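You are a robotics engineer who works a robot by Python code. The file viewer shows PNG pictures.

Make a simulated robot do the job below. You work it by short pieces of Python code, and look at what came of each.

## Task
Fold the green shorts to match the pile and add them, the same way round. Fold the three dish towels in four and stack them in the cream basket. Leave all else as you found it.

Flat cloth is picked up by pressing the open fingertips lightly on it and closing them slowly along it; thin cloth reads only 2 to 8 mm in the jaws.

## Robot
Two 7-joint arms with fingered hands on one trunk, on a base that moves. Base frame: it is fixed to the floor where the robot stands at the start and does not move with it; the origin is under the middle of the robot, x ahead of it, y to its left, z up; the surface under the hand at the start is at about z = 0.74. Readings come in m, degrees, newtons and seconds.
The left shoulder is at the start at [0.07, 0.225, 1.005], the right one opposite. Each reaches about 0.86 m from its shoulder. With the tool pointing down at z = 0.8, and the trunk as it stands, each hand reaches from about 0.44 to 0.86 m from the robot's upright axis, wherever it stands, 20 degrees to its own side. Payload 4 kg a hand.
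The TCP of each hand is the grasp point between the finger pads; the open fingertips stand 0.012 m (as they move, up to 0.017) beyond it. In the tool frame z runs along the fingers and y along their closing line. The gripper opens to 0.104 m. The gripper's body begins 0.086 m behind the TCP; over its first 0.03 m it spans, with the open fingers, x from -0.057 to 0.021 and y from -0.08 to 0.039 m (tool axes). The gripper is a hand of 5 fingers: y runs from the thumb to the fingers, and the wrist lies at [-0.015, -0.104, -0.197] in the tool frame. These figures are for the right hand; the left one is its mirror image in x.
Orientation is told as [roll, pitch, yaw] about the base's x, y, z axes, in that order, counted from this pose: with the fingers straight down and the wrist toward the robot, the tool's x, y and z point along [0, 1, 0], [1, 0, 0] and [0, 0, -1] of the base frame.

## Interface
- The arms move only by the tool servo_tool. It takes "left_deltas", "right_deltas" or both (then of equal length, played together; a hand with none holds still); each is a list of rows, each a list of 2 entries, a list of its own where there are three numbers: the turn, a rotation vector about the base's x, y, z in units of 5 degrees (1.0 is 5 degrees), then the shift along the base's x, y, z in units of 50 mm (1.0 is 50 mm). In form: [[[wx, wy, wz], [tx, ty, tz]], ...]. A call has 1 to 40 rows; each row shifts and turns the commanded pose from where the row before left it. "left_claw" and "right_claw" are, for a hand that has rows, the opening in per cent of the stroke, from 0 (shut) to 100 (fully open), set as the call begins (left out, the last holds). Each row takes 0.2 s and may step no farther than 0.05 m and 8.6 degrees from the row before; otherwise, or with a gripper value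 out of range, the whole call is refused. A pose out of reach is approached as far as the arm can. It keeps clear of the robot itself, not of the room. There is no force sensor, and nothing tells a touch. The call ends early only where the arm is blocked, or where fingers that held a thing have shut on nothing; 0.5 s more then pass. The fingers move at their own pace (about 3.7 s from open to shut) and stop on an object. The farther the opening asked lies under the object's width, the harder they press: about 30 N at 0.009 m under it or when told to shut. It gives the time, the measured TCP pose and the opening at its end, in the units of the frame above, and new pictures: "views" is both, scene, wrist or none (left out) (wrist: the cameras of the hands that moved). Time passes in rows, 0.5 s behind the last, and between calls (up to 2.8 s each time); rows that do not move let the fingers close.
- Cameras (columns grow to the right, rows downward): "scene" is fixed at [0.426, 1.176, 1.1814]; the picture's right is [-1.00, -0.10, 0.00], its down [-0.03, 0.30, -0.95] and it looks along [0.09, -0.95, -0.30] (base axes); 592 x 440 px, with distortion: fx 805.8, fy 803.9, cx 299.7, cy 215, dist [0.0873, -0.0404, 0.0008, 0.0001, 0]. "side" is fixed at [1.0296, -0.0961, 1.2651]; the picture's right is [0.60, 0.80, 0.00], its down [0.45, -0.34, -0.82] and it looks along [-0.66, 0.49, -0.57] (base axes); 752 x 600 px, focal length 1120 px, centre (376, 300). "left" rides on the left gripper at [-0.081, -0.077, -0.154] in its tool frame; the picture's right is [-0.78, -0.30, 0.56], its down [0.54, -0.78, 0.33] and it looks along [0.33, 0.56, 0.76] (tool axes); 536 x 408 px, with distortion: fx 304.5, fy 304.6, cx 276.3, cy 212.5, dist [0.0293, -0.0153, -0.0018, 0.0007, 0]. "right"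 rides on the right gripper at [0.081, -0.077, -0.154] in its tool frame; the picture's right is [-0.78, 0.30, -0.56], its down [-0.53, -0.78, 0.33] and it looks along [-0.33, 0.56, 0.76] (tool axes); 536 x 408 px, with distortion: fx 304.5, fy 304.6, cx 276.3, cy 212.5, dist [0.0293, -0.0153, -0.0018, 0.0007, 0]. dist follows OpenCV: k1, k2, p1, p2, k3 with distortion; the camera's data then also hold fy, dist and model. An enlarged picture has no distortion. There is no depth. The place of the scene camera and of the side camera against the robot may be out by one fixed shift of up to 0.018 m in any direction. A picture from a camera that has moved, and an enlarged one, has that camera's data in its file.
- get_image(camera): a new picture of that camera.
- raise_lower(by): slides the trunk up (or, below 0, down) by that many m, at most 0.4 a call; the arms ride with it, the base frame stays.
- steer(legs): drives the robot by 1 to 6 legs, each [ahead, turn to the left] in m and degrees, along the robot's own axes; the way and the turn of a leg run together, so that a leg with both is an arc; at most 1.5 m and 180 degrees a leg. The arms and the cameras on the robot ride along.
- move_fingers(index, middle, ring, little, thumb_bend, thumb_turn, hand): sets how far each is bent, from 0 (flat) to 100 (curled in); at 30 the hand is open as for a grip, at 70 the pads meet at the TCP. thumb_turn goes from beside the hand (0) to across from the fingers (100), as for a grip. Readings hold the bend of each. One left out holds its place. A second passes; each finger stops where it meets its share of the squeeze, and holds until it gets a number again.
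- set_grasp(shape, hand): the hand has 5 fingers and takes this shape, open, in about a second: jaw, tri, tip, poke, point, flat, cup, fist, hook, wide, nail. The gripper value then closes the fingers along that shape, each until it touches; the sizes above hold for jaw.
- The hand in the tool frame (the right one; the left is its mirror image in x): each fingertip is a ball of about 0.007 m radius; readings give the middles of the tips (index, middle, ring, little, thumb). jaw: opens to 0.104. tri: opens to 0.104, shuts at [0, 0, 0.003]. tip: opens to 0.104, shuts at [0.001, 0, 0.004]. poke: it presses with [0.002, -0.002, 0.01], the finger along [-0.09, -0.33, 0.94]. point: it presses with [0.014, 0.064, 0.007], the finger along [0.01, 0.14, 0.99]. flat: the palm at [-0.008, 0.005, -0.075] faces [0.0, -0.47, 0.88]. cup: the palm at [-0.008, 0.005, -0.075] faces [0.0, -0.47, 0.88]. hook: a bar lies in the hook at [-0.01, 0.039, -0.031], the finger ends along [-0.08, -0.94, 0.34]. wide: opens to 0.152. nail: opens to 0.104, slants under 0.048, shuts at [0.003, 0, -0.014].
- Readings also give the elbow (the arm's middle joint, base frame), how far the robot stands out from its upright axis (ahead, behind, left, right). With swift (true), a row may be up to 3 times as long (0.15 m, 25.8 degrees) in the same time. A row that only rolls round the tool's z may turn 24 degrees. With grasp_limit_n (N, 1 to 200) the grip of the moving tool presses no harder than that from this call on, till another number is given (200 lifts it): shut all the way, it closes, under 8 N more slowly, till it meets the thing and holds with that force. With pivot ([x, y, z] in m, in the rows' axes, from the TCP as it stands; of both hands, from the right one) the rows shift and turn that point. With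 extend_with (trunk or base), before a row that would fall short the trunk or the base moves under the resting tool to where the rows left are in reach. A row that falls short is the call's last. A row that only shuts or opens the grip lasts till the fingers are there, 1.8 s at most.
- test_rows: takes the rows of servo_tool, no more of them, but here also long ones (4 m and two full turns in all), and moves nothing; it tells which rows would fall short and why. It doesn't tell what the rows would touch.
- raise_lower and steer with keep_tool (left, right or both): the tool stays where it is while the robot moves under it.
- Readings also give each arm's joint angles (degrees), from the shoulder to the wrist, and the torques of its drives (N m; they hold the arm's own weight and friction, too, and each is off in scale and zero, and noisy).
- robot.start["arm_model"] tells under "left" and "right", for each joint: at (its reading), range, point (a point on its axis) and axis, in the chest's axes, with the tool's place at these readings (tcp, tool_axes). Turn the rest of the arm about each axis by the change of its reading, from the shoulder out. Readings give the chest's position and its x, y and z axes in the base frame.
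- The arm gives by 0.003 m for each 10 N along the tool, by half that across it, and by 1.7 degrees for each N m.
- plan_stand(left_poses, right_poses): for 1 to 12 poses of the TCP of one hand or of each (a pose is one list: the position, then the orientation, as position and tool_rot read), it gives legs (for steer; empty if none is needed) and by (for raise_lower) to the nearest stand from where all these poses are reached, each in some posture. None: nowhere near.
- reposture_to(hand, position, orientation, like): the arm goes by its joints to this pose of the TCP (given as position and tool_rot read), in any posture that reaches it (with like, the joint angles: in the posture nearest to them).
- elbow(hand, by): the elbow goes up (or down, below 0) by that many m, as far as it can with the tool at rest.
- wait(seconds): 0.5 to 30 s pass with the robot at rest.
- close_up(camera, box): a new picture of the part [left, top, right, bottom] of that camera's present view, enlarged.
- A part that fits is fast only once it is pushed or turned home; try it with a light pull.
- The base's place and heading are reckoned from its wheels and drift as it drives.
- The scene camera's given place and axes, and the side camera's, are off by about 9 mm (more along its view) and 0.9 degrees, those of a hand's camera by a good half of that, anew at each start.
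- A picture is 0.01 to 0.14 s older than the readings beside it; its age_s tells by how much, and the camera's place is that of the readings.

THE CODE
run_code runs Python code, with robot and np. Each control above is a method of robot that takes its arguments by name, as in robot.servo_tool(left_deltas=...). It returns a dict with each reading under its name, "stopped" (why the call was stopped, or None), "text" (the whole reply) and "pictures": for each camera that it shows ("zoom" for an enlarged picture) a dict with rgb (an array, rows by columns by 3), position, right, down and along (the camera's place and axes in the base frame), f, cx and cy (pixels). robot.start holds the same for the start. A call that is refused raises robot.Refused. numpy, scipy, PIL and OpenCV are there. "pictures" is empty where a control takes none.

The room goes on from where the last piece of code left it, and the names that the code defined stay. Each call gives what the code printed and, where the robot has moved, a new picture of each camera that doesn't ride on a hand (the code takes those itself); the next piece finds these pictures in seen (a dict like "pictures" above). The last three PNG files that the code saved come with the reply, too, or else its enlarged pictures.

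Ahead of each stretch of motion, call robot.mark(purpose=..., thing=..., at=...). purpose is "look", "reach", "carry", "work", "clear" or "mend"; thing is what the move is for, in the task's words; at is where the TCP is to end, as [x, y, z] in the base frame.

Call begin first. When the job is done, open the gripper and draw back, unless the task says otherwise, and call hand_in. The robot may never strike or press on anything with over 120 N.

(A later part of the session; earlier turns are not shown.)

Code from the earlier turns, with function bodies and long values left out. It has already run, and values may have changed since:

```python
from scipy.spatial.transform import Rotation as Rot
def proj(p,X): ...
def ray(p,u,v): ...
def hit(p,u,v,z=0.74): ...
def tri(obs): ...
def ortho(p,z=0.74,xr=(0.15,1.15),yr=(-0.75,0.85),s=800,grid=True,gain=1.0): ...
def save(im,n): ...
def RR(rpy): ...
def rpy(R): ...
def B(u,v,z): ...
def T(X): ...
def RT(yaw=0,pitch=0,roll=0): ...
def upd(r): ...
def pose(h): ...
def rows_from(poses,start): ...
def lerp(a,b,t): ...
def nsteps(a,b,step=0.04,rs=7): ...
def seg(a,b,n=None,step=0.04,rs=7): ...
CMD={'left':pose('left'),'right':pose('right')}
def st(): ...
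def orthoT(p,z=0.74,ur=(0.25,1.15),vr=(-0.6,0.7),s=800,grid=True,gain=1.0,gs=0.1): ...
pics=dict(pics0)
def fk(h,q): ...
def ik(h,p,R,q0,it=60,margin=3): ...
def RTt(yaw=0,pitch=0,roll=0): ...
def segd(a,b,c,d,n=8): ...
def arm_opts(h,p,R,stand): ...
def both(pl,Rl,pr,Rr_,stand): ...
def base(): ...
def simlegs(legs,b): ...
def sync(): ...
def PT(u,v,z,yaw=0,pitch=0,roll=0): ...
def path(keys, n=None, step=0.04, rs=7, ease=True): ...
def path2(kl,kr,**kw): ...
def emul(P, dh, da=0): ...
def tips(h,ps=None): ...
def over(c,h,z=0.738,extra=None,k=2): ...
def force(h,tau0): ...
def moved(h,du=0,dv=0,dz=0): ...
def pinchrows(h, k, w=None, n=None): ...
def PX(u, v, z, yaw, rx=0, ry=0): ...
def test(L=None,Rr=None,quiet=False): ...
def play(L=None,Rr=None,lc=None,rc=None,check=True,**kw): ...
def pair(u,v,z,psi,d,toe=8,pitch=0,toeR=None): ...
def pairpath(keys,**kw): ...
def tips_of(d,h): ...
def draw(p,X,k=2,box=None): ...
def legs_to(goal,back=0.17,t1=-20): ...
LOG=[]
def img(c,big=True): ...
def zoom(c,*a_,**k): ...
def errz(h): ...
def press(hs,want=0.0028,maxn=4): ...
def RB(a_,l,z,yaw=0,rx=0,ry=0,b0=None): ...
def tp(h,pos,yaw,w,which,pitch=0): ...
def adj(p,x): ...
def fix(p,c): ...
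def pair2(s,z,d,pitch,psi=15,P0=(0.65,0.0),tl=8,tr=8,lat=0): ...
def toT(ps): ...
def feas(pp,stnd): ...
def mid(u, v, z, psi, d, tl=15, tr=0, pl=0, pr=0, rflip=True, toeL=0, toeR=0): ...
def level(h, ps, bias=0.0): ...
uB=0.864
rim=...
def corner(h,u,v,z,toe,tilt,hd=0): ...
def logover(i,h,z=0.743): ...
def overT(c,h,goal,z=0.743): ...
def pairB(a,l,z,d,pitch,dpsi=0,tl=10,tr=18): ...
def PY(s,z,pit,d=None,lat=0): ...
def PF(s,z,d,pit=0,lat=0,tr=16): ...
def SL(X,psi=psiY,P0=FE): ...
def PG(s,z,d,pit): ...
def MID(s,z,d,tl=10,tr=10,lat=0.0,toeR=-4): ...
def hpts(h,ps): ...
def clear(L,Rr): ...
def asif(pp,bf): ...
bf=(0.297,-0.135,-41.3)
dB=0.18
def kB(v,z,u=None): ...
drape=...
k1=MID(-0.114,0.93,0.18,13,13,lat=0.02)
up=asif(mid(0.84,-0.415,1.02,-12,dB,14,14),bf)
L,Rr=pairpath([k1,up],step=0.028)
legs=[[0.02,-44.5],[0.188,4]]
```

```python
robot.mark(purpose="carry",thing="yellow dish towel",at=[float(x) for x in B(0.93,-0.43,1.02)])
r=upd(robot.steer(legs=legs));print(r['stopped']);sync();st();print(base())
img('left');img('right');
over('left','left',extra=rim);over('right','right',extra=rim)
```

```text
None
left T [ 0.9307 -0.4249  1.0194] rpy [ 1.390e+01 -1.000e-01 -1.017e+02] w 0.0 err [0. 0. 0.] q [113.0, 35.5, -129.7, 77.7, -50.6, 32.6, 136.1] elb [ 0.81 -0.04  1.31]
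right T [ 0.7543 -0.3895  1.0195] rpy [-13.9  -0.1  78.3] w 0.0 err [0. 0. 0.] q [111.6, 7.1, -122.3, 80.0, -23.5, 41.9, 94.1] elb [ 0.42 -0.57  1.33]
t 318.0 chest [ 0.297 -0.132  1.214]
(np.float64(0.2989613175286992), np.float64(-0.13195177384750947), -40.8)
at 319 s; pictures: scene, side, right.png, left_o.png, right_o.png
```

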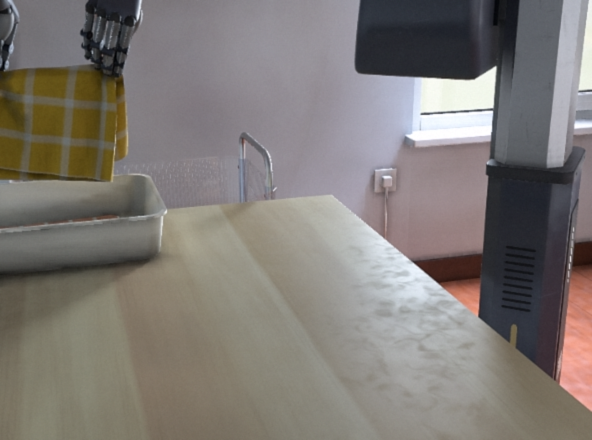

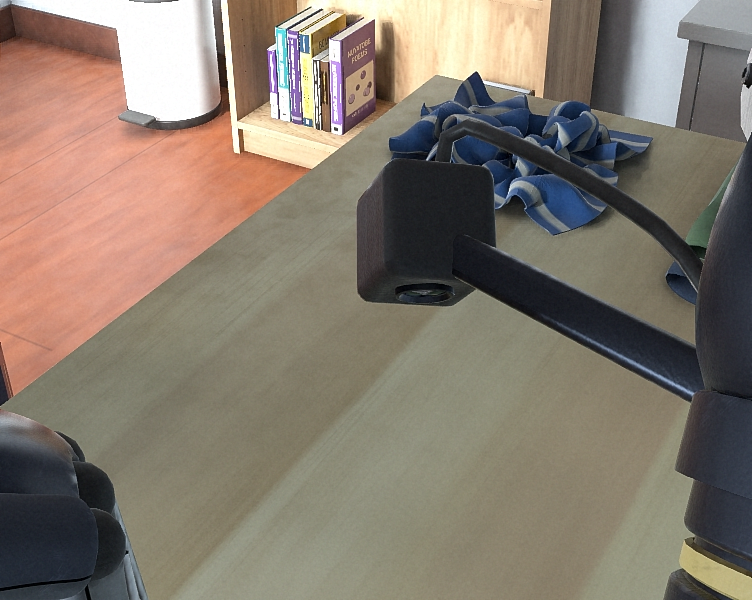

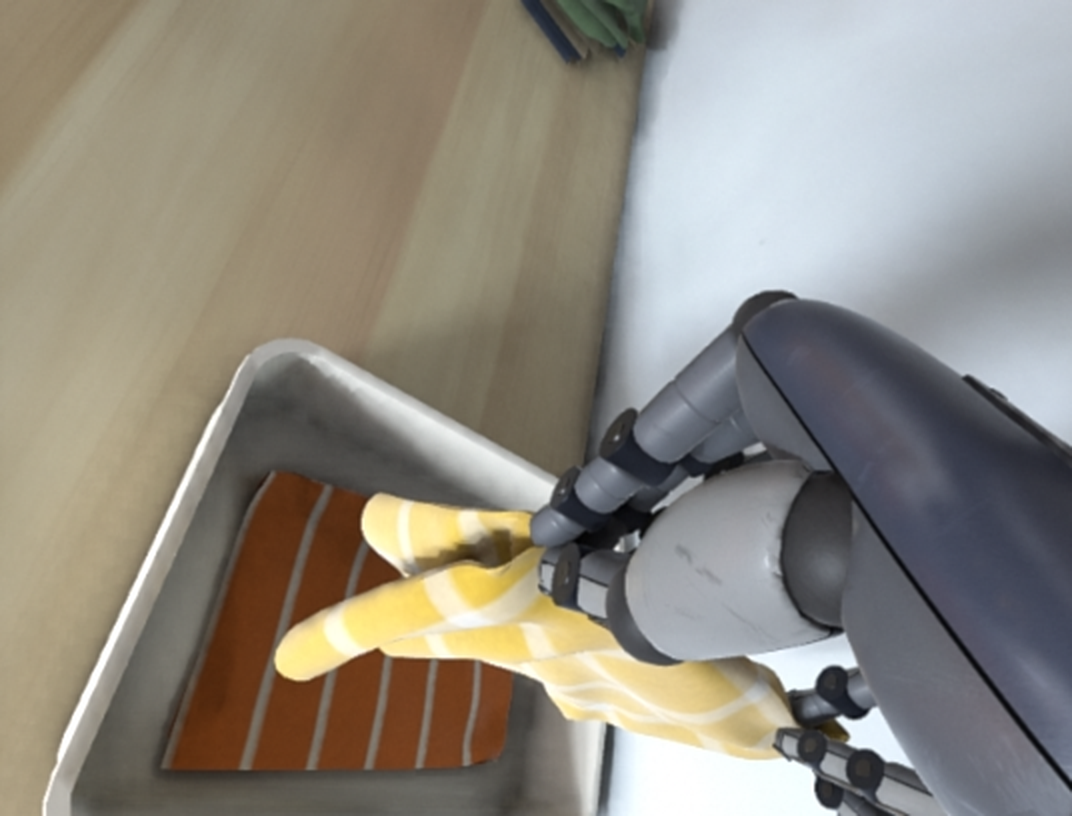

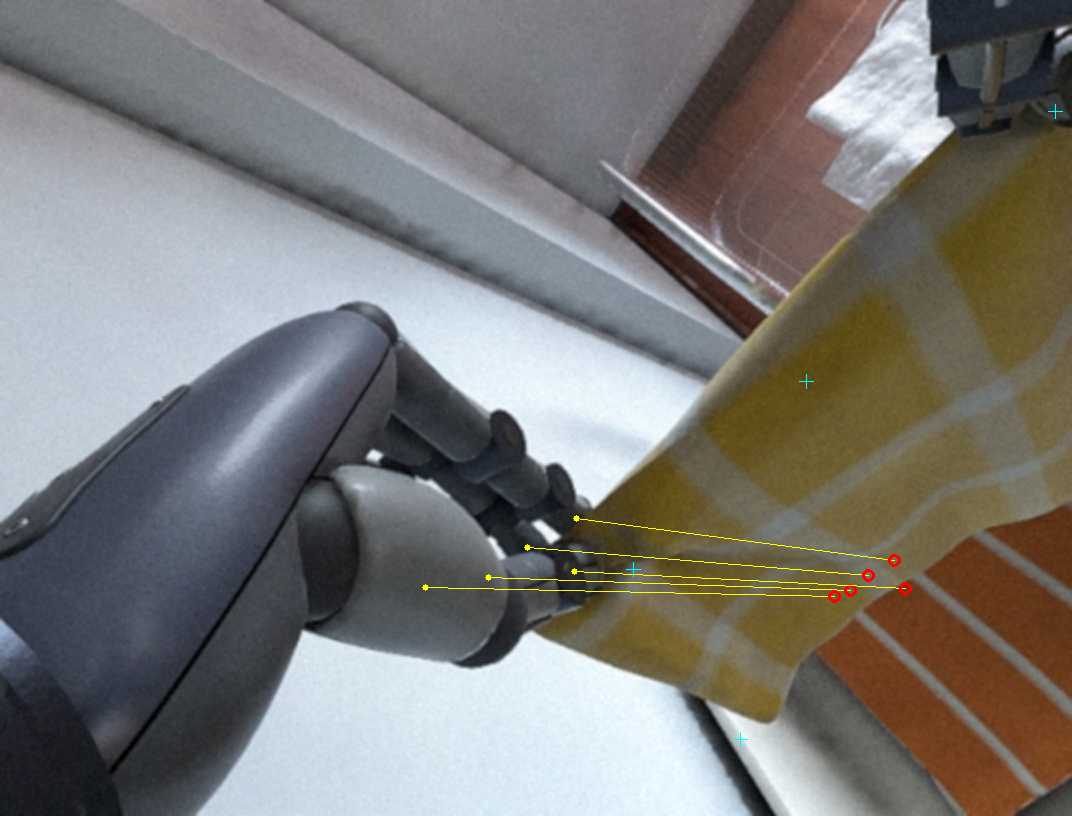

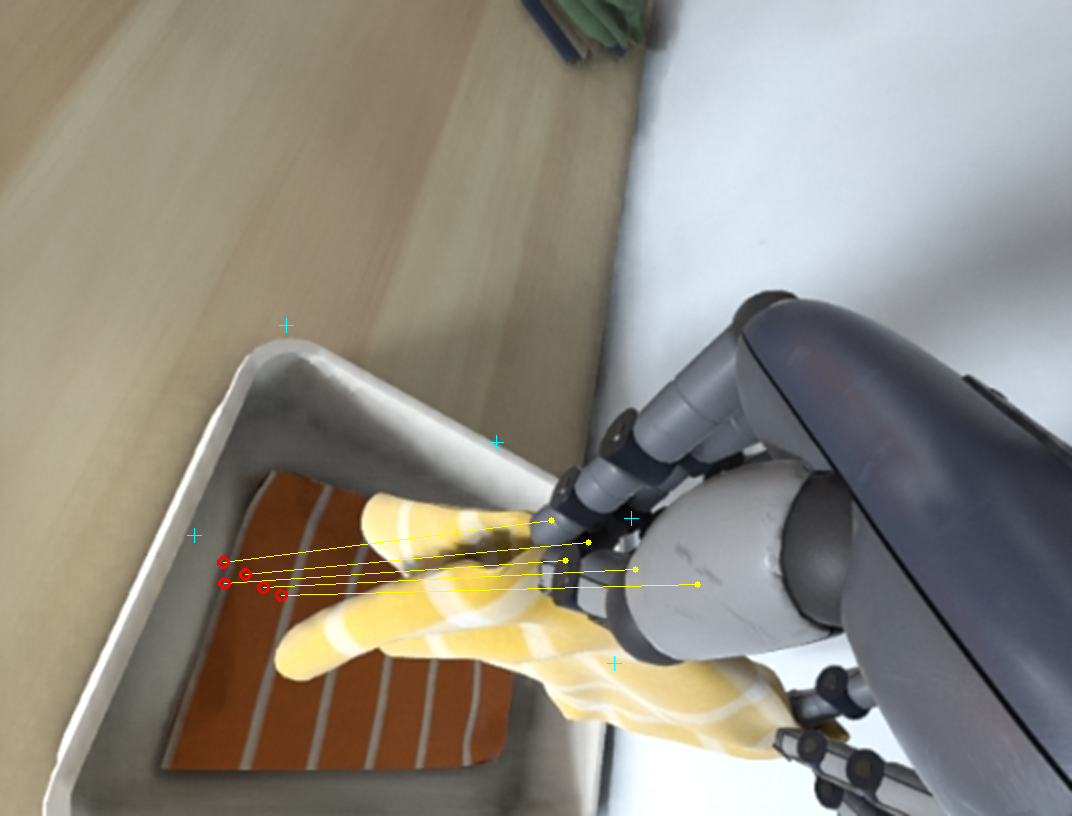

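```python
a=orthoT(pics['right'],0.82,(0.68,1.08),(-0.55,-0.22),1500);b=orthoT(pics['right'],0.755,(0.68,1.08),(-0.55,-0.22),1500)
save(np.hstack([a,b]),'ob')
uB=0.862
ks=[kB(-0.425,0.985),kB(-0.455,0.958),kB(-0.508,0.942)]
robot.mark(purpose="carry",thing="yellow dish towel",at=[float(x) for x in kB(-0.33,0.78)[0][0]])
L,Rr=pairpath(ks,step=0.022);play(L,Rr)
img('left');img('right');
```

```text
left T [ 0.9522 -0.5076  0.9417] rpy [ 14.    0.  -89.8] w 0.0 err [ 0.2  0.4 -0.3] q [100.6, 17.9, -133.0, 56.1, -50.2, 25.9, 147.9] elb [ 0.79 -0.15  1.26]
right T [ 0.7724 -0.5084  0.9413] rpy [-13.8  -0.3  89.9] w 0.0 err [ 0.4 -0.4 -0.7] q [93.3, 5.7, -118.6, 46.9, -25.6, 67.7, 66.6] elb [ 0.44 -0.58  1.22]
t 321.5 chest [ 0.297 -0.132  1.214]
at 322 s; pictures: scene, side, ob.png, left.png, right.png
```

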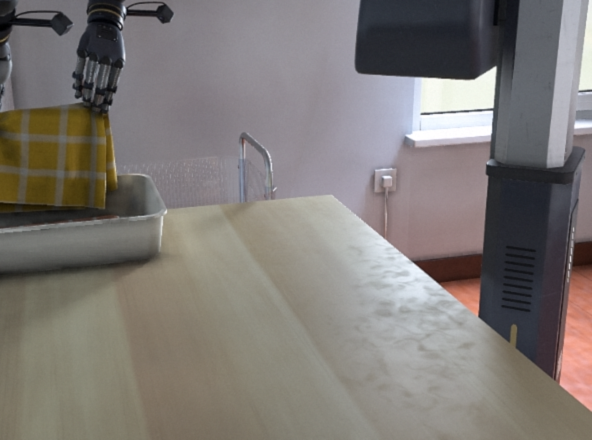

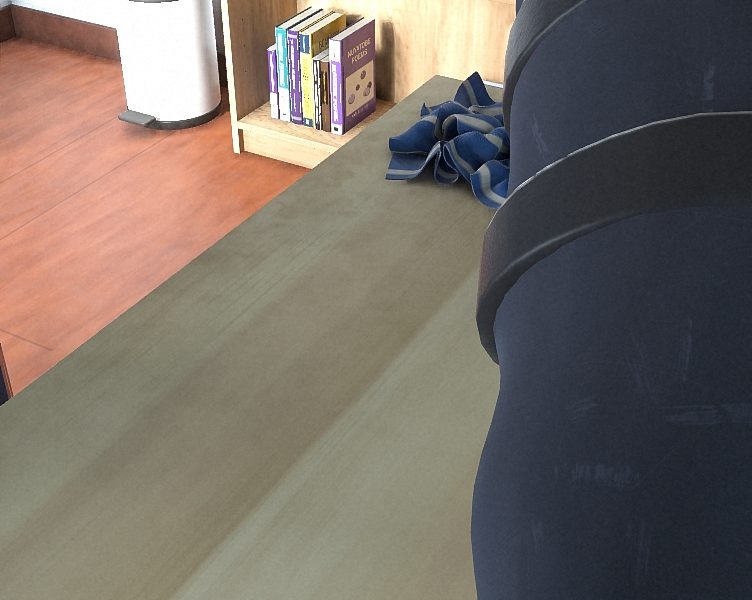

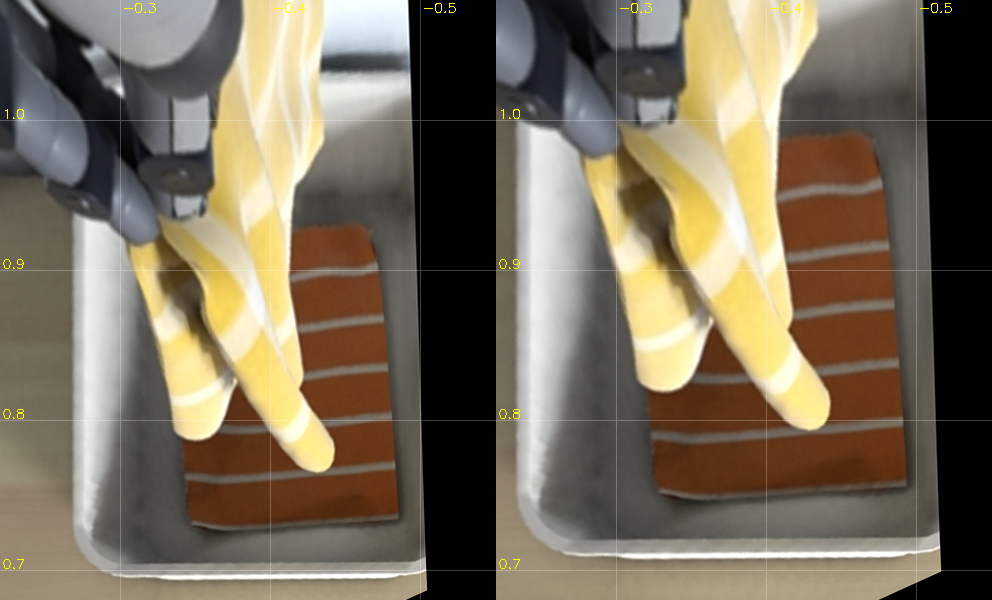

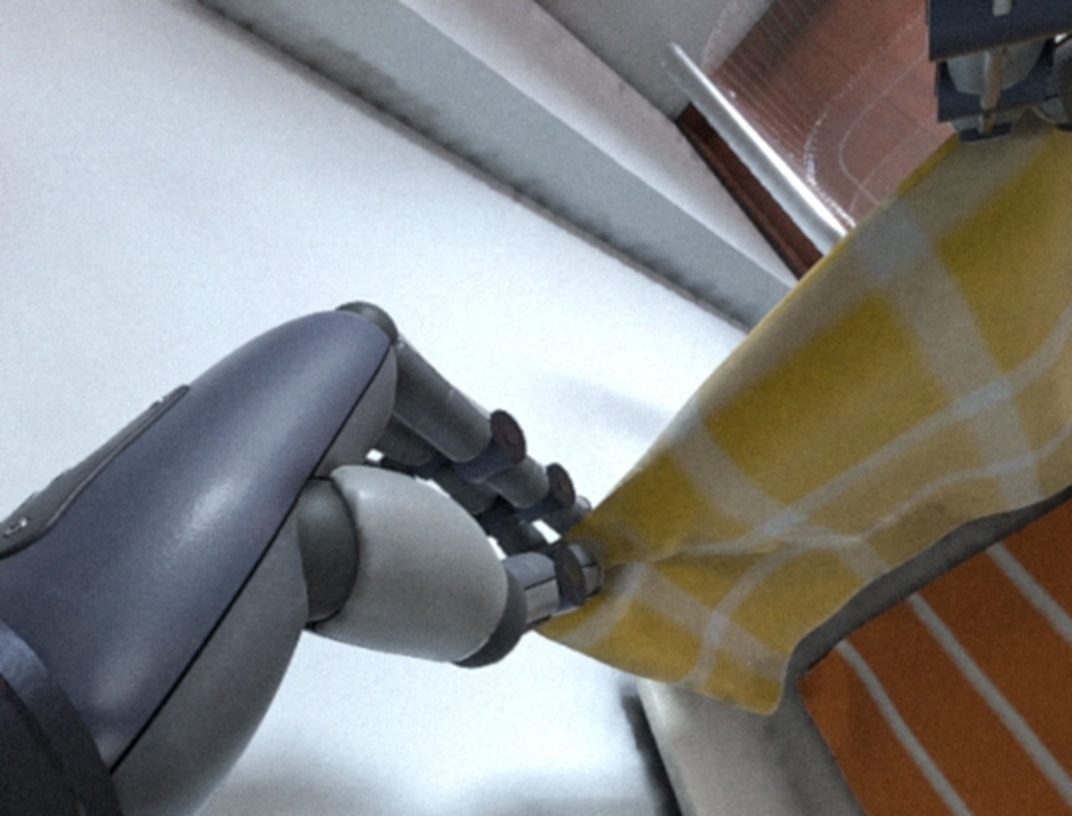

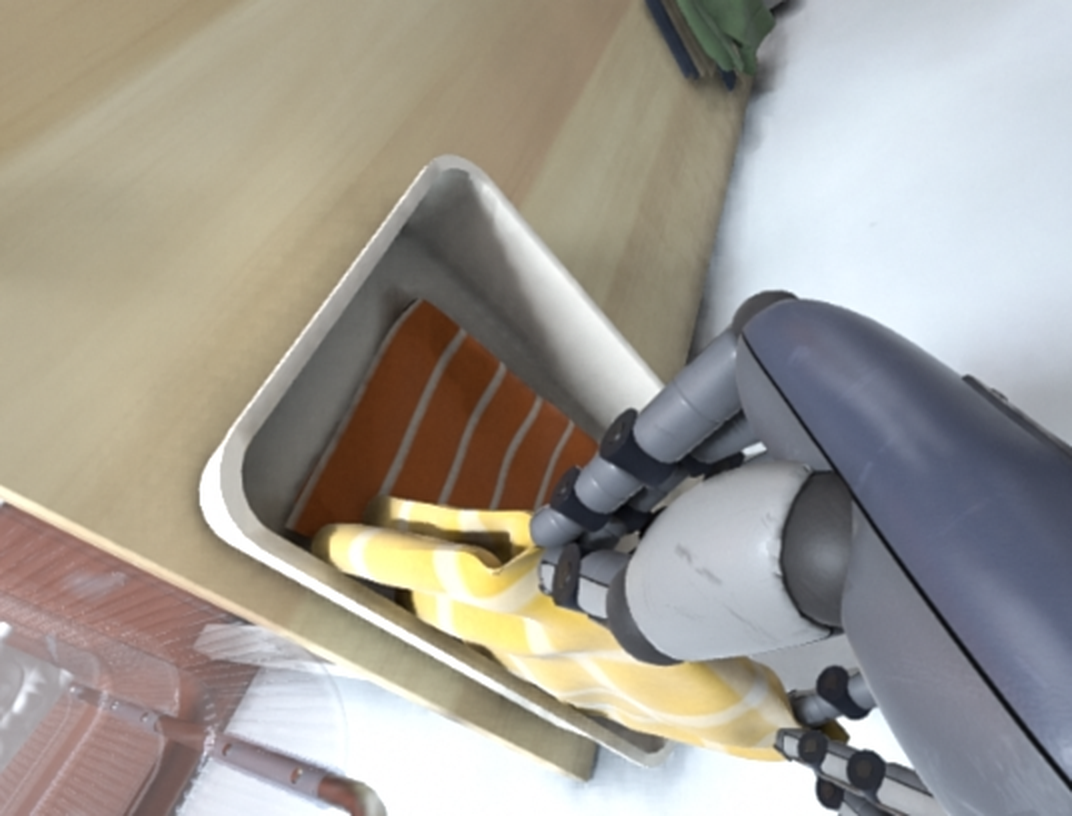

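```python
ks=[kB(-0.505,0.924),kB(-0.492,0.911),kB(-0.455,0.888),kB(-0.405,0.849),kB(-0.36,0.81),kB(-0.335,0.785)]
L,Rr=pairpath(ks,step=0.02);play(L,Rr)
img('left');img('right');
```

```text
left T [ 0.9519 -0.3349  0.7847] rpy [ 14.   -0.1 -89.8] w 0.0 err [-0.1  0.1 -0.3] q [90.4, 38.7, -139.0, 75.4, -57.9, 4.4, 140.4] elb [ 0.83 -0.03  1.2 ]
right T [ 0.7724 -0.3351  0.7844] rpy [-13.8  -0.2  89.9] w 0.0 err [ 0.4 -0.1 -0.6] q [72.8, -4.6, -109.9, 52.3, -50.0, 47.5, 80.4] elb [ 0.47 -0.52  1.11]
t 325.8 chest [ 0.297 -0.133  1.214]
at 326 s; pictures: scene, side, left.png, right.png
```

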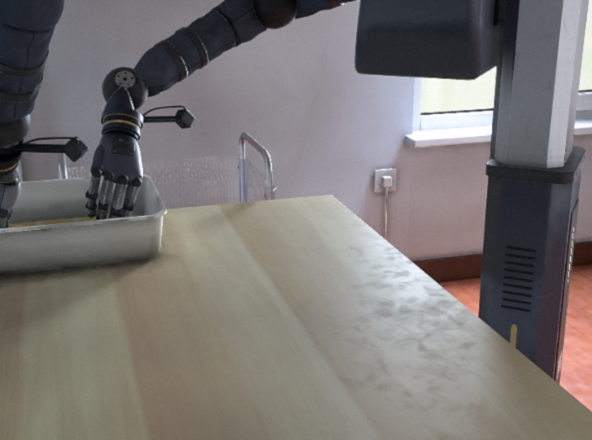

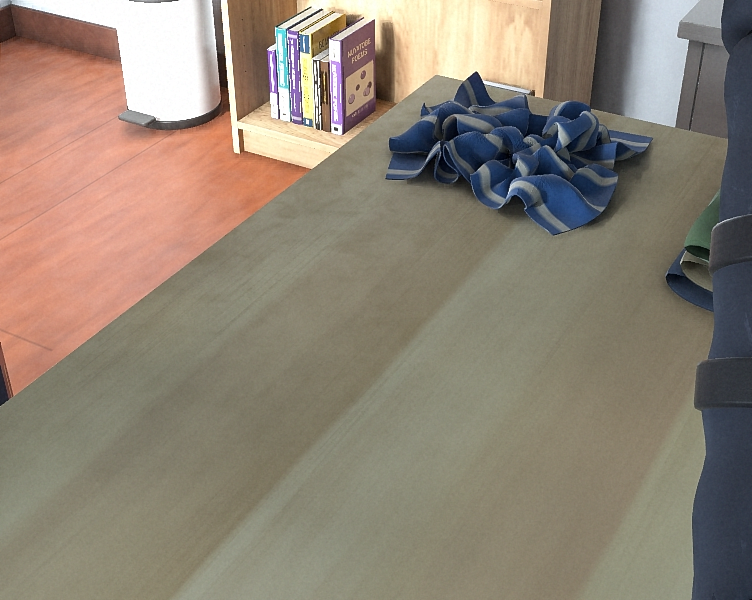

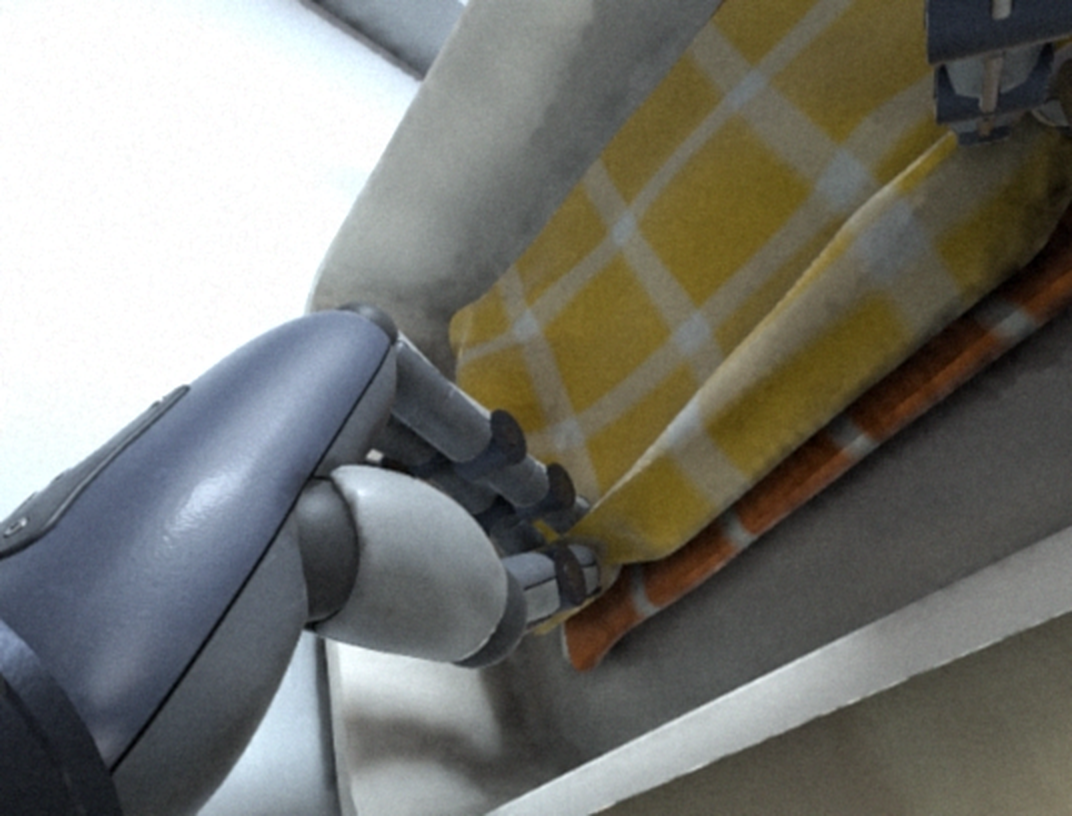

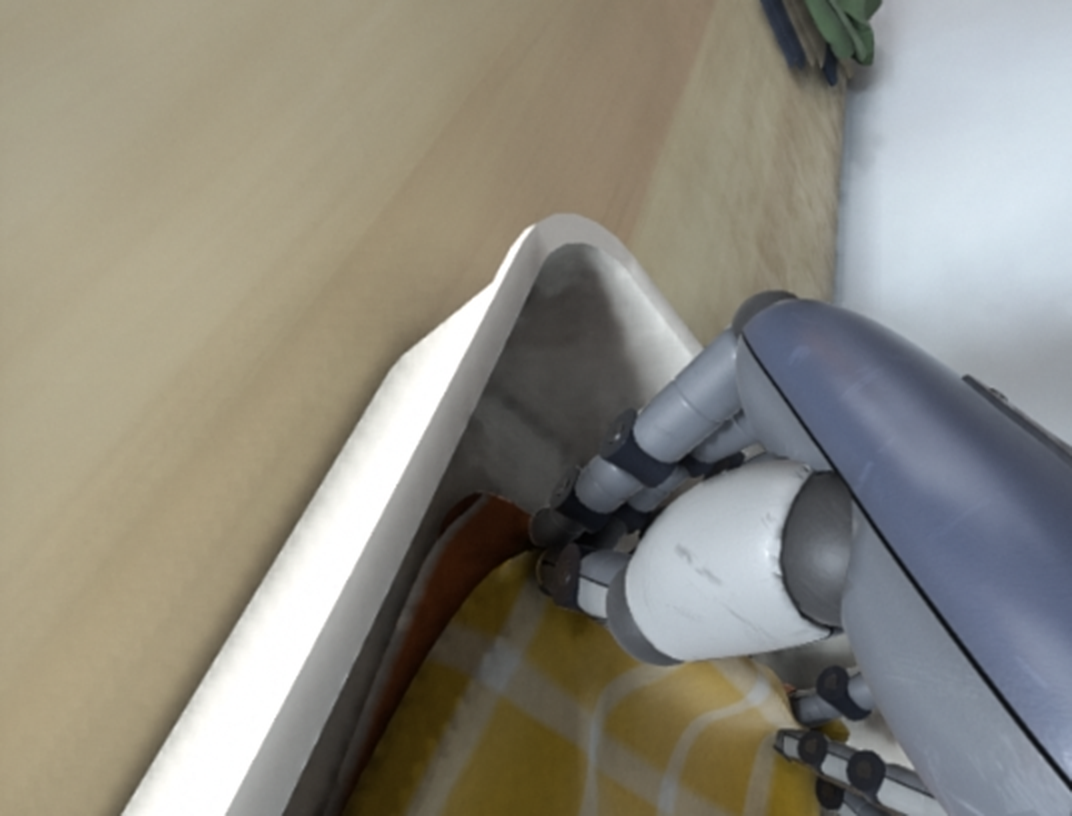

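```python
L,Rr=pairpath([kB(-0.327,0.78)],step=0.006);play(L,Rr)
robot.mark(purpose="clear",thing="yellow dish towel",at=[float(x) for x in B(0.95,-0.33,0.87)])
play([CMD['left']]*4,[CMD['right']]*4,lc=24,rc=24)
L,Rr=pairpath([kB(-0.322,0.80),kB(-0.322,0.865)],step=0.025);play(L,Rr)
img('left');img('right');
a=orthoT(pics['left'],0.765,(0.68,1.08),(-0.55,-0.22),1500);b=orthoT(pics['right'],0.765,(0.68,1.08),(-0.55,-0.22),1500)
save(np.hstack([a,b]),'ob')
```

```text
left T [ 0.9525 -0.3271  0.7795] rpy [ 14.    0.  -89.7] w 0.0 err [ 0.5 -0.1 -0.5] q [89.3, 39.9, -137.9, 75.4, -58.3, 4.5, 139.4] elb [ 0.83 -0.03  1.2 ]
right T [ 0.7726 -0.327   0.7794] rpy [-13.9  -0.3  89.9] w 0.0 err [ 0.6 -0.  -0.6] q [70.6, -5.0, -107.0, 51.7, -54.5, 48.2, 82.0] elb [ 0.47 -0.51  1.1 ]
t 326.7 chest [ 0.297 -0.133  1.214]
left T [ 0.9527 -0.3273  0.7795] rpy [ 14.    0.  -89.8] w 0.0251 err [ 0.7 -0.3 -0.5] q [89.3, 39.8, -137.9, 75.4, -58.3, 4.5, 139.4] elb [ 0.83 -0.03  1.2 ]
right T [ 0.7724 -0.3271  0.7793] rpy [-13.8  -0.3  89.9] w 0.0259 err [ 0.4 -0.1 -0.7] q [70.6, -5.0, -107.0, 51.8, -54.4, 48.1, 82.0] elb [ 0.47 -0.51  1.1 ]
t 328.2 chest [ 0.297 -0.133  1.214]
left T [ 0.9524 -0.322   0.8648] rpy [ 14.    0.  -89.8] w 0.0251 err [ 0.4  0.  -0.2] q [106.6, 41.4, -147.9, 85.9, -57.1, 6.9, 144.6] elb [ 0.82 -0.01  1.27]
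right T [ 0.7721 -0.3219  0.8647] rpy [-13.8  -0.3  89.9] w 0.0259 err [ 0.1  0.1 -0.3] q [77.1, -0.4, -99.7, 64.4, -62.2, 52.2, 95.3] elb [ 0.46 -0.54  1.14]
t 329.5 chest [ 0.297 -0.133  1.214]
at 329 s; pictures: scene, side, left.png, right.png, ob.png
```

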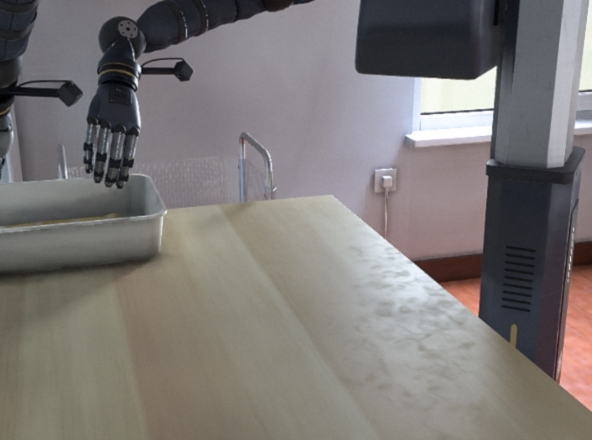

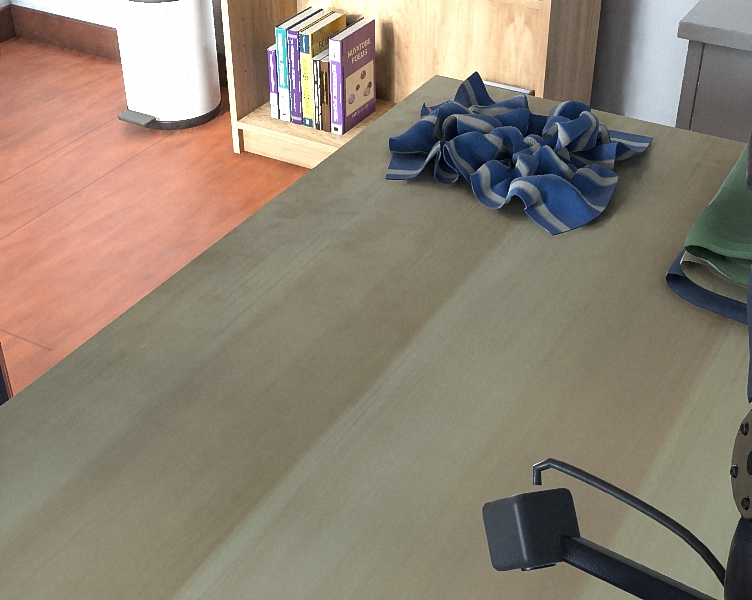

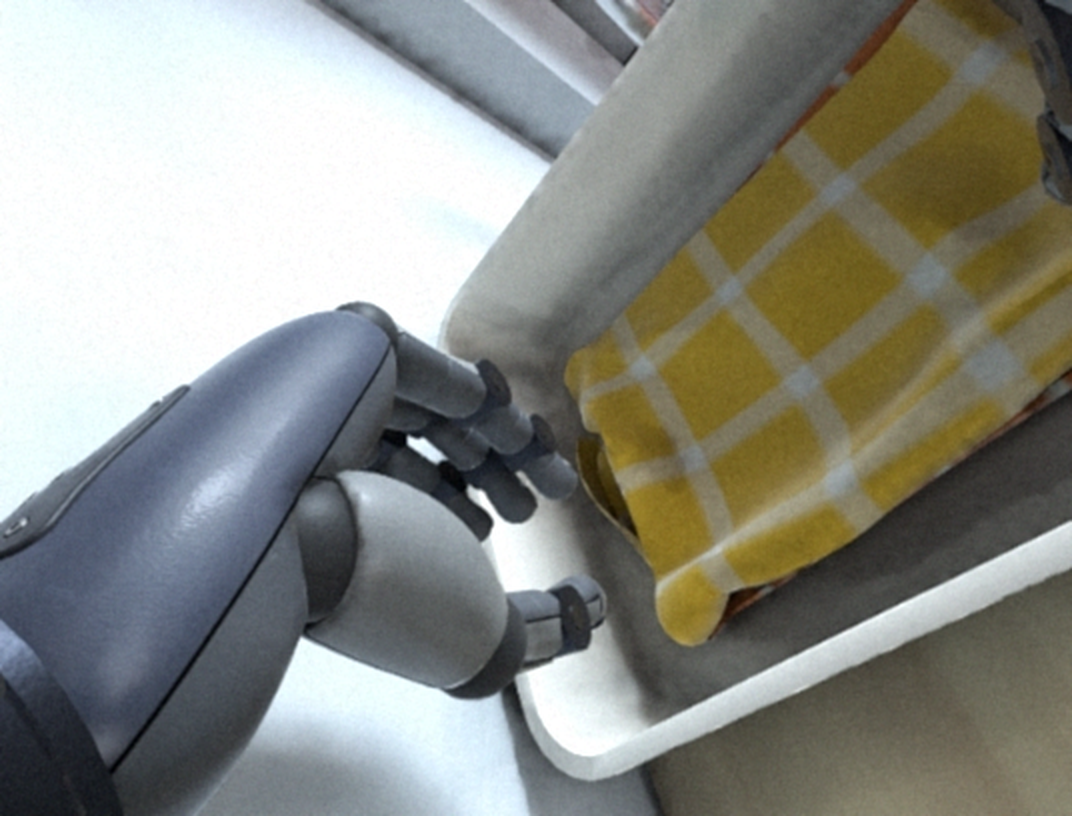

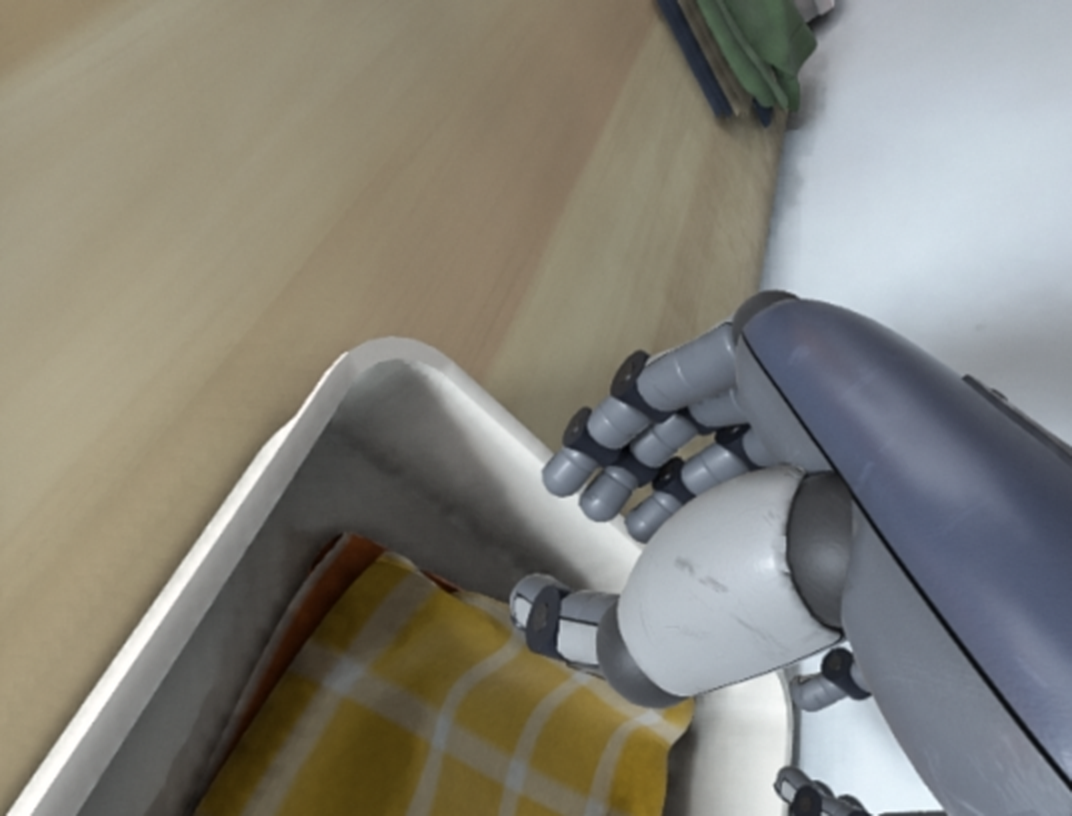

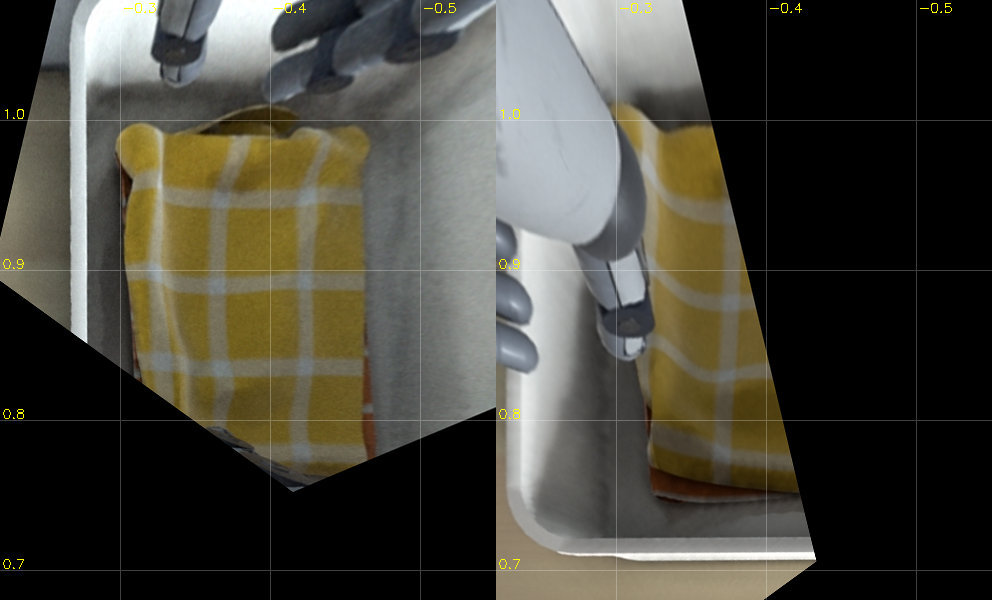

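```python
zb=zoom('side',[370,55,670,255],'zb')
ims=[orthoT(zb,0.743,(0.35,0.70),(0.30,0.66),2000)]
Xb=B(0.51,0.47,0.76)
for i,(c,raw,s) in enumerate(LOG):
    if c in('left','right'):
        p=fix(raw,c);a=proj(p,Xb)
        if np.isfinite(a).all() and 30<a[0]<506 and 20<a[1]<390: print(i,c,a.round(),T(p['position']).round(2),s['time_s'])
        if c=='right' and abs(s['time_s']-312.5)<0.1: pb=p
ims.append(orthoT(pb,0.743,(0.35,0.70),(0.30,0.66),2000))
save(np.hstack(ims),'ob')
```

```text
98 left [142. 357.] [0.41 0.01 1.08] 269.4
127 right [258. 111.] [ 0.59 -0.03  1.15] 312.5
at 329 s; pictures: zb.png, ob.png
```

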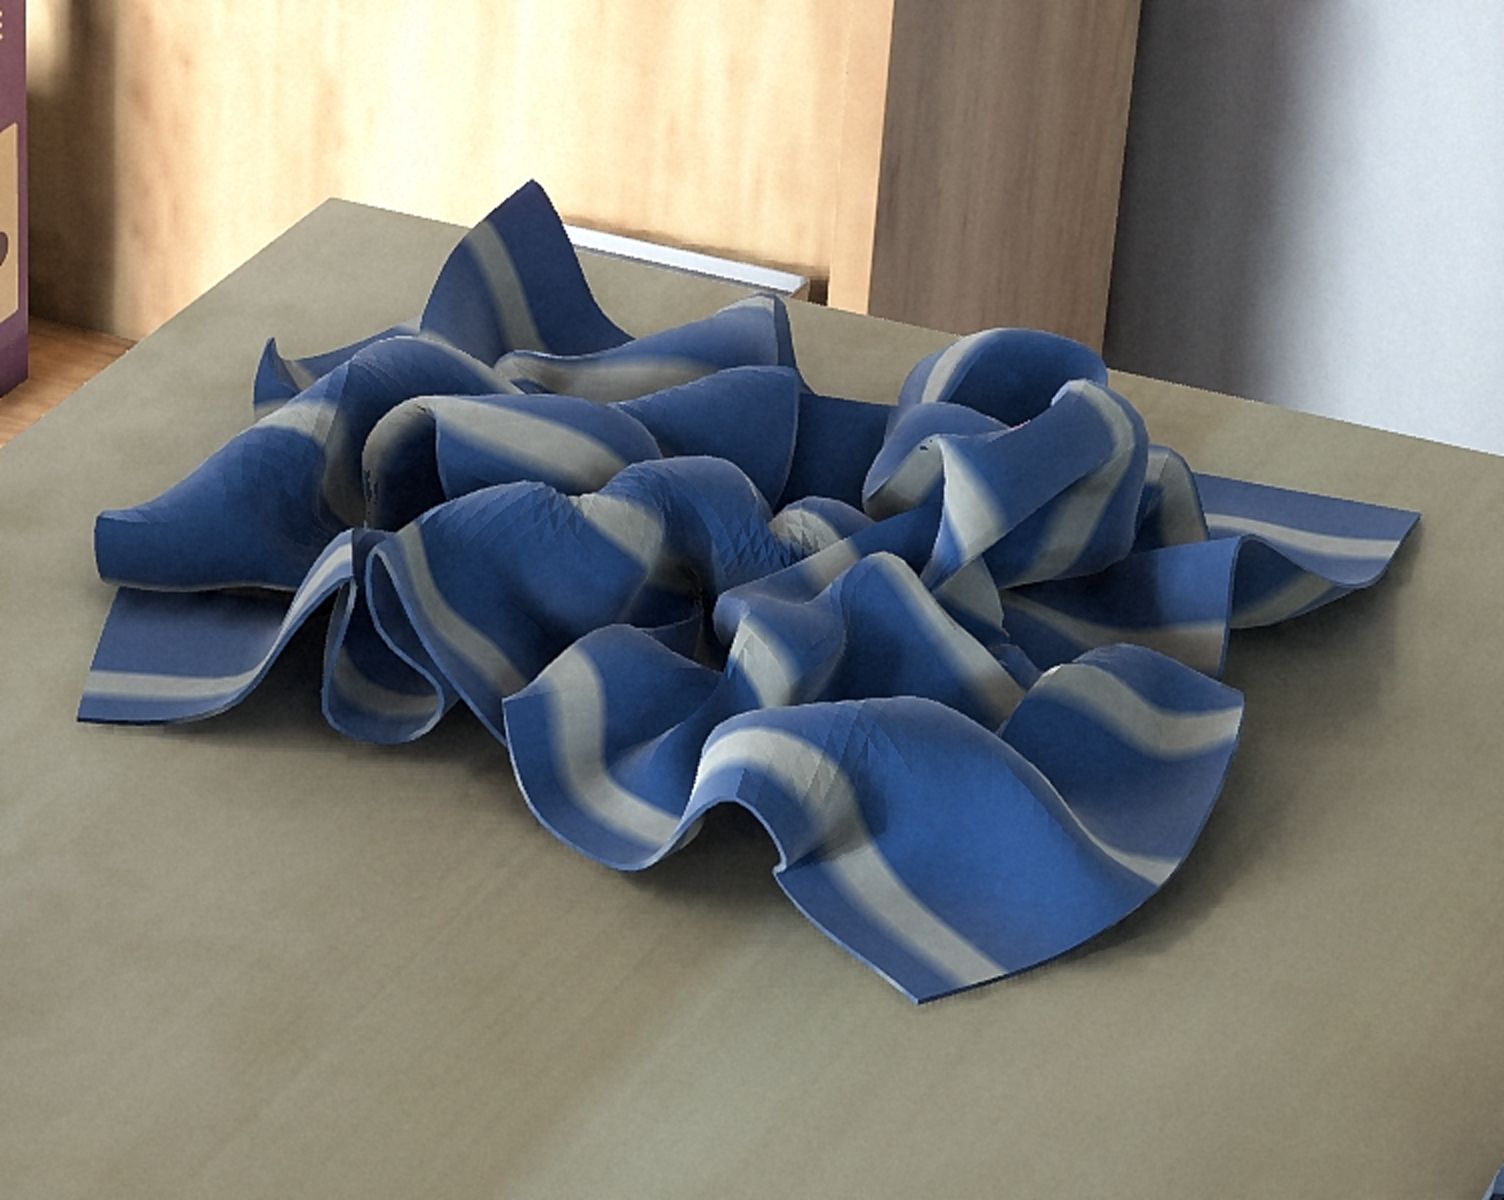

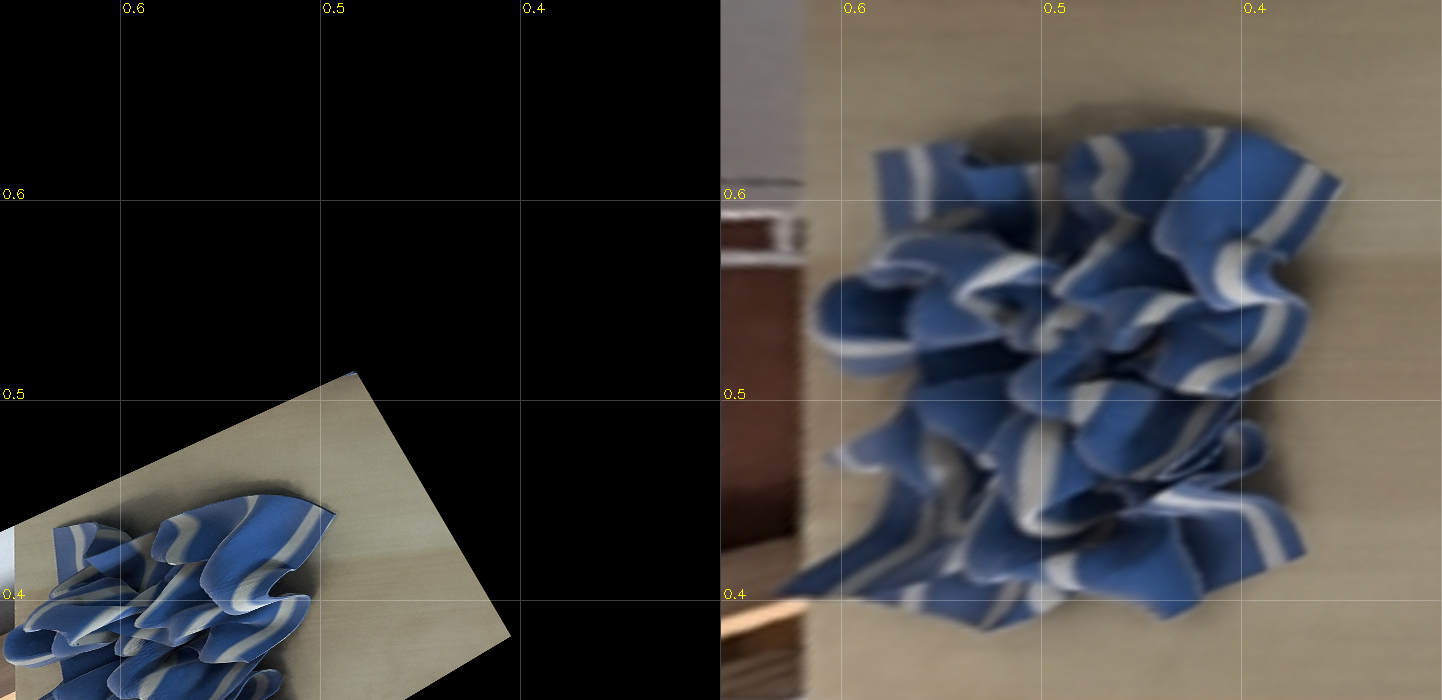

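```python
for nm,a,b in [('FR',(920,1000),(470/2,360/2)),('FL',(1420,513),(606/2,307/2))]:
    X,e=tri([(zb,*a),(pb,*b)]);print(nm,T(X).round(3),e,T(hit(zb,*a,0.743)).round(3))
print('FR hem',[T(hit(zb,*a,0.745)).round(3) for a in[(1000,978),(1090,935)]],'side',[T(hit(zb,*a,0.745)).round(3) for a in[(850,945),(790,890)]])
print('FL hem',[T(hit(zb,*a,0.745)).round(3) for a in[(1395,555),(1375,585)]],'side',[T(hit(zb,*a,0.745)).round(3) for a in[(1300,492),(1200,476)]])
ps=img('side',big=False)
print('shelf foot',T(hit(ps,237,152,0)).round(2),T(hit(ps,308,168,0)).round(2),'bin',T(hit(ps,165,128,0)).round(2))
for stn in [(0.125,0.076,30),(0.125,0.076,22),(0.11,0.11,25),(0.10,0.15,20),(0.12,0.02,33)]:
    print(stn,[round(float(feas([corner('left',0.608,0.567,z,yl,6),corner('right',0.607,0.373,z,yr,6)],stn+(1.214,))),2) for z in(0.75,0.85) for yl,yr in((8,-15),(0,-25),(8,-35))])
```

```text
FR [0.61  0.347 0.748] [0.0003, 0.0003] [0.607 0.354 0.743]
FL [0.625 0.573 0.751] [0.0005, 0.0005] [0.62  0.59  0.743]
FR hem [array([0.618, 0.366, 0.745]), array([0.626, 0.388, 0.745])] side [array([0.59 , 0.363, 0.745]), array([0.572, 0.375, 0.745])]
FL hem [array([0.623, 0.565, 0.745]), array([0.624, 0.55 , 0.745])] side [array([0.596, 0.583, 0.745]), array([0.575, 0.579, 0.745])]
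shelf foot [-0.65  1.48 -0.  ] [-0.45  1.5   0.  ] bin [-0.89  1.5   0.  ]
(0.125, 0.076, 30) [0.19, 0.19, 0.19, 0.19, 0.19, 0.19]
(0.125, 0.076, 22) [0.19, 0.19, -1.0, 0.19, 0.19, 0.19]
(0.11, 0.11, 25) [0.19, 0.19, 0.19, 0.19, 0.19, 0.19]
(0.1, 0.15, 20) [0.19, 0.19, 0.19, 0.19, 0.19, 0.19]
(0.12, 0.02, 33) [-1.0, 0.19, -1.0, 0.19, 0.19, 0.19]
at 329 s; pictures: none, as the robot has not moved
```

```python
legs=[[-0.345,0],[0.078,66]];bf=simlegs(legs,base());print(bf)
hvB=[corner('left',0.612,0.562,0.82,8,6),corner('right',0.607,0.365,0.82,-15,6)]
gdB=[corner('left',0.608,0.565,0.751,8,6),corner('right',0.607,0.37,0.751,-15,6)]
def swing(tgt,extra=[]):
    ml=lerp(CMD['left'],tgt[0],0.5);ml=(ml[0]+[0,0,0.02],ml[1])
    R0=CMD['right'][1];R1=tgt[1][1]
    rv=Rot.from_matrix(R1@R0.T).as_rotvec()
    if rv[2]>0: rv=rv*(1-2*np.pi/np.linalg.norm(rv))
    mr=[((1-t)*CMD['right'][0]+t*tgt[1][0]+[0,0,0.025],Rot.from_rotvec(rv*t).as_matrix()@R0) for t in(0.33,0.66)]
    return path2([CMD['left'],ml,tgt[0]]+[e[0] for e in extra],[CMD['right']]+mr+[tgt[1]]+[e[1] for e in extra],rs=8)
L,Rr=swing(asif(hvB,bf),[asif(gdB,bf)]);print(len(L),clear(L,Rr));test(L,Rr)
```

```text
[ 0.1108741   0.08346816 25.2       ]
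28 [0.094, 0.095, 0.097, 0.099, 0.102, 0.106, 0.111, 0.117, 0.123, 0.13, 0.133, 0.135, 0.137, 0.139, 0.141, 0.145, 0.148, 0.135, 0.121, 0.11, 0.101, 0.094, 0.089, 0.087, 0.086, 0.081, 0.071, 0.065]
every row is in reach
at 329 s; pictures: scene, side
```

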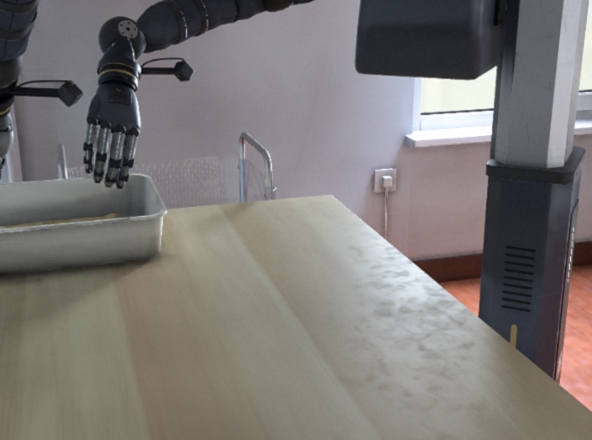

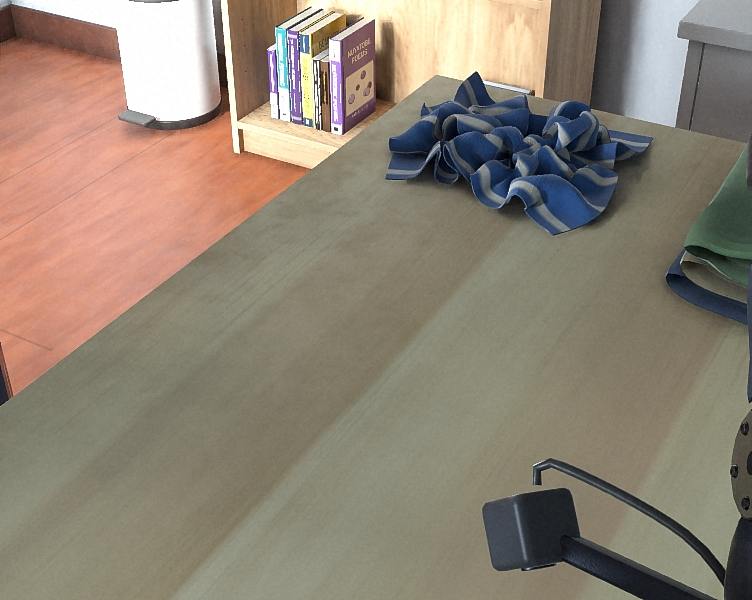

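```python
robot.mark(purpose="reach",thing="blue dish towel",at=[float(x) for x in gdB[0][0]])
r=upd(robot.steer(legs=legs));print(r['stopped']);sync();st();print(base())
L,Rr=swing(hvB);print(len(L),min(clear(L,Rr)))
play(L,Rr,lc=32,rc=32)
img('left');img('right')
over('left','left',z=0.743);over('right','right',z=0.743)
ims=[orthoT(pics[c],0.744,(0.5,0.72),(0.30,0.64),2500) for c in('left','right')]
save(np.vstack(ims),'oy')
```

```text
None
left T [0.5509 0.6008 0.8643] rpy [ 14.    0.  -24.5] w 0.0251 err [0. 0. 0.] q [106.5, 41.6, -147.8, 86.0, -57.7, 6.9, 145.0] elb [0.21 0.61 1.27]
right T [0.4762 0.4374 0.865 ] rpy [-14.   -0.2 155.2] w 0.0259 err [0. 0. 0.] q [77.2, -0.4, -99.7, 64.4, -62.3, 52.1, 95.4] elb [0.55 0.06 1.14]
t 334.7 chest [0.106 0.085 1.214]
(np.float64(0.1061682428606445), np.float64(0.08515306340868313), 24.799999999999997)
26 0.065
left T [0.6118 0.5619 0.82  ] rpy [-6.   0.1 -7.9] w 0.0332 err [-0.2 -0.1 -0. ] q [88.2, 34.2, -128.7, 64.4, -43.3, 20.0, 150.4] elb [0.26 0.59 1.19]
right T [0.6065 0.365  0.8203] rpy [  5.8  -0.1 -15.2] w 0.0329 err [-0.5 -0.   0.3] q [73.6, -1.8, -104.6, 71.3, 43.1, -86.7, 125.6] elb [0.54 0.07 1.12]
t 340.5 chest [0.105 0.085 1.213]
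at 341 s; pictures: scene, side, left_o.png, right_o.png, oy.png
```

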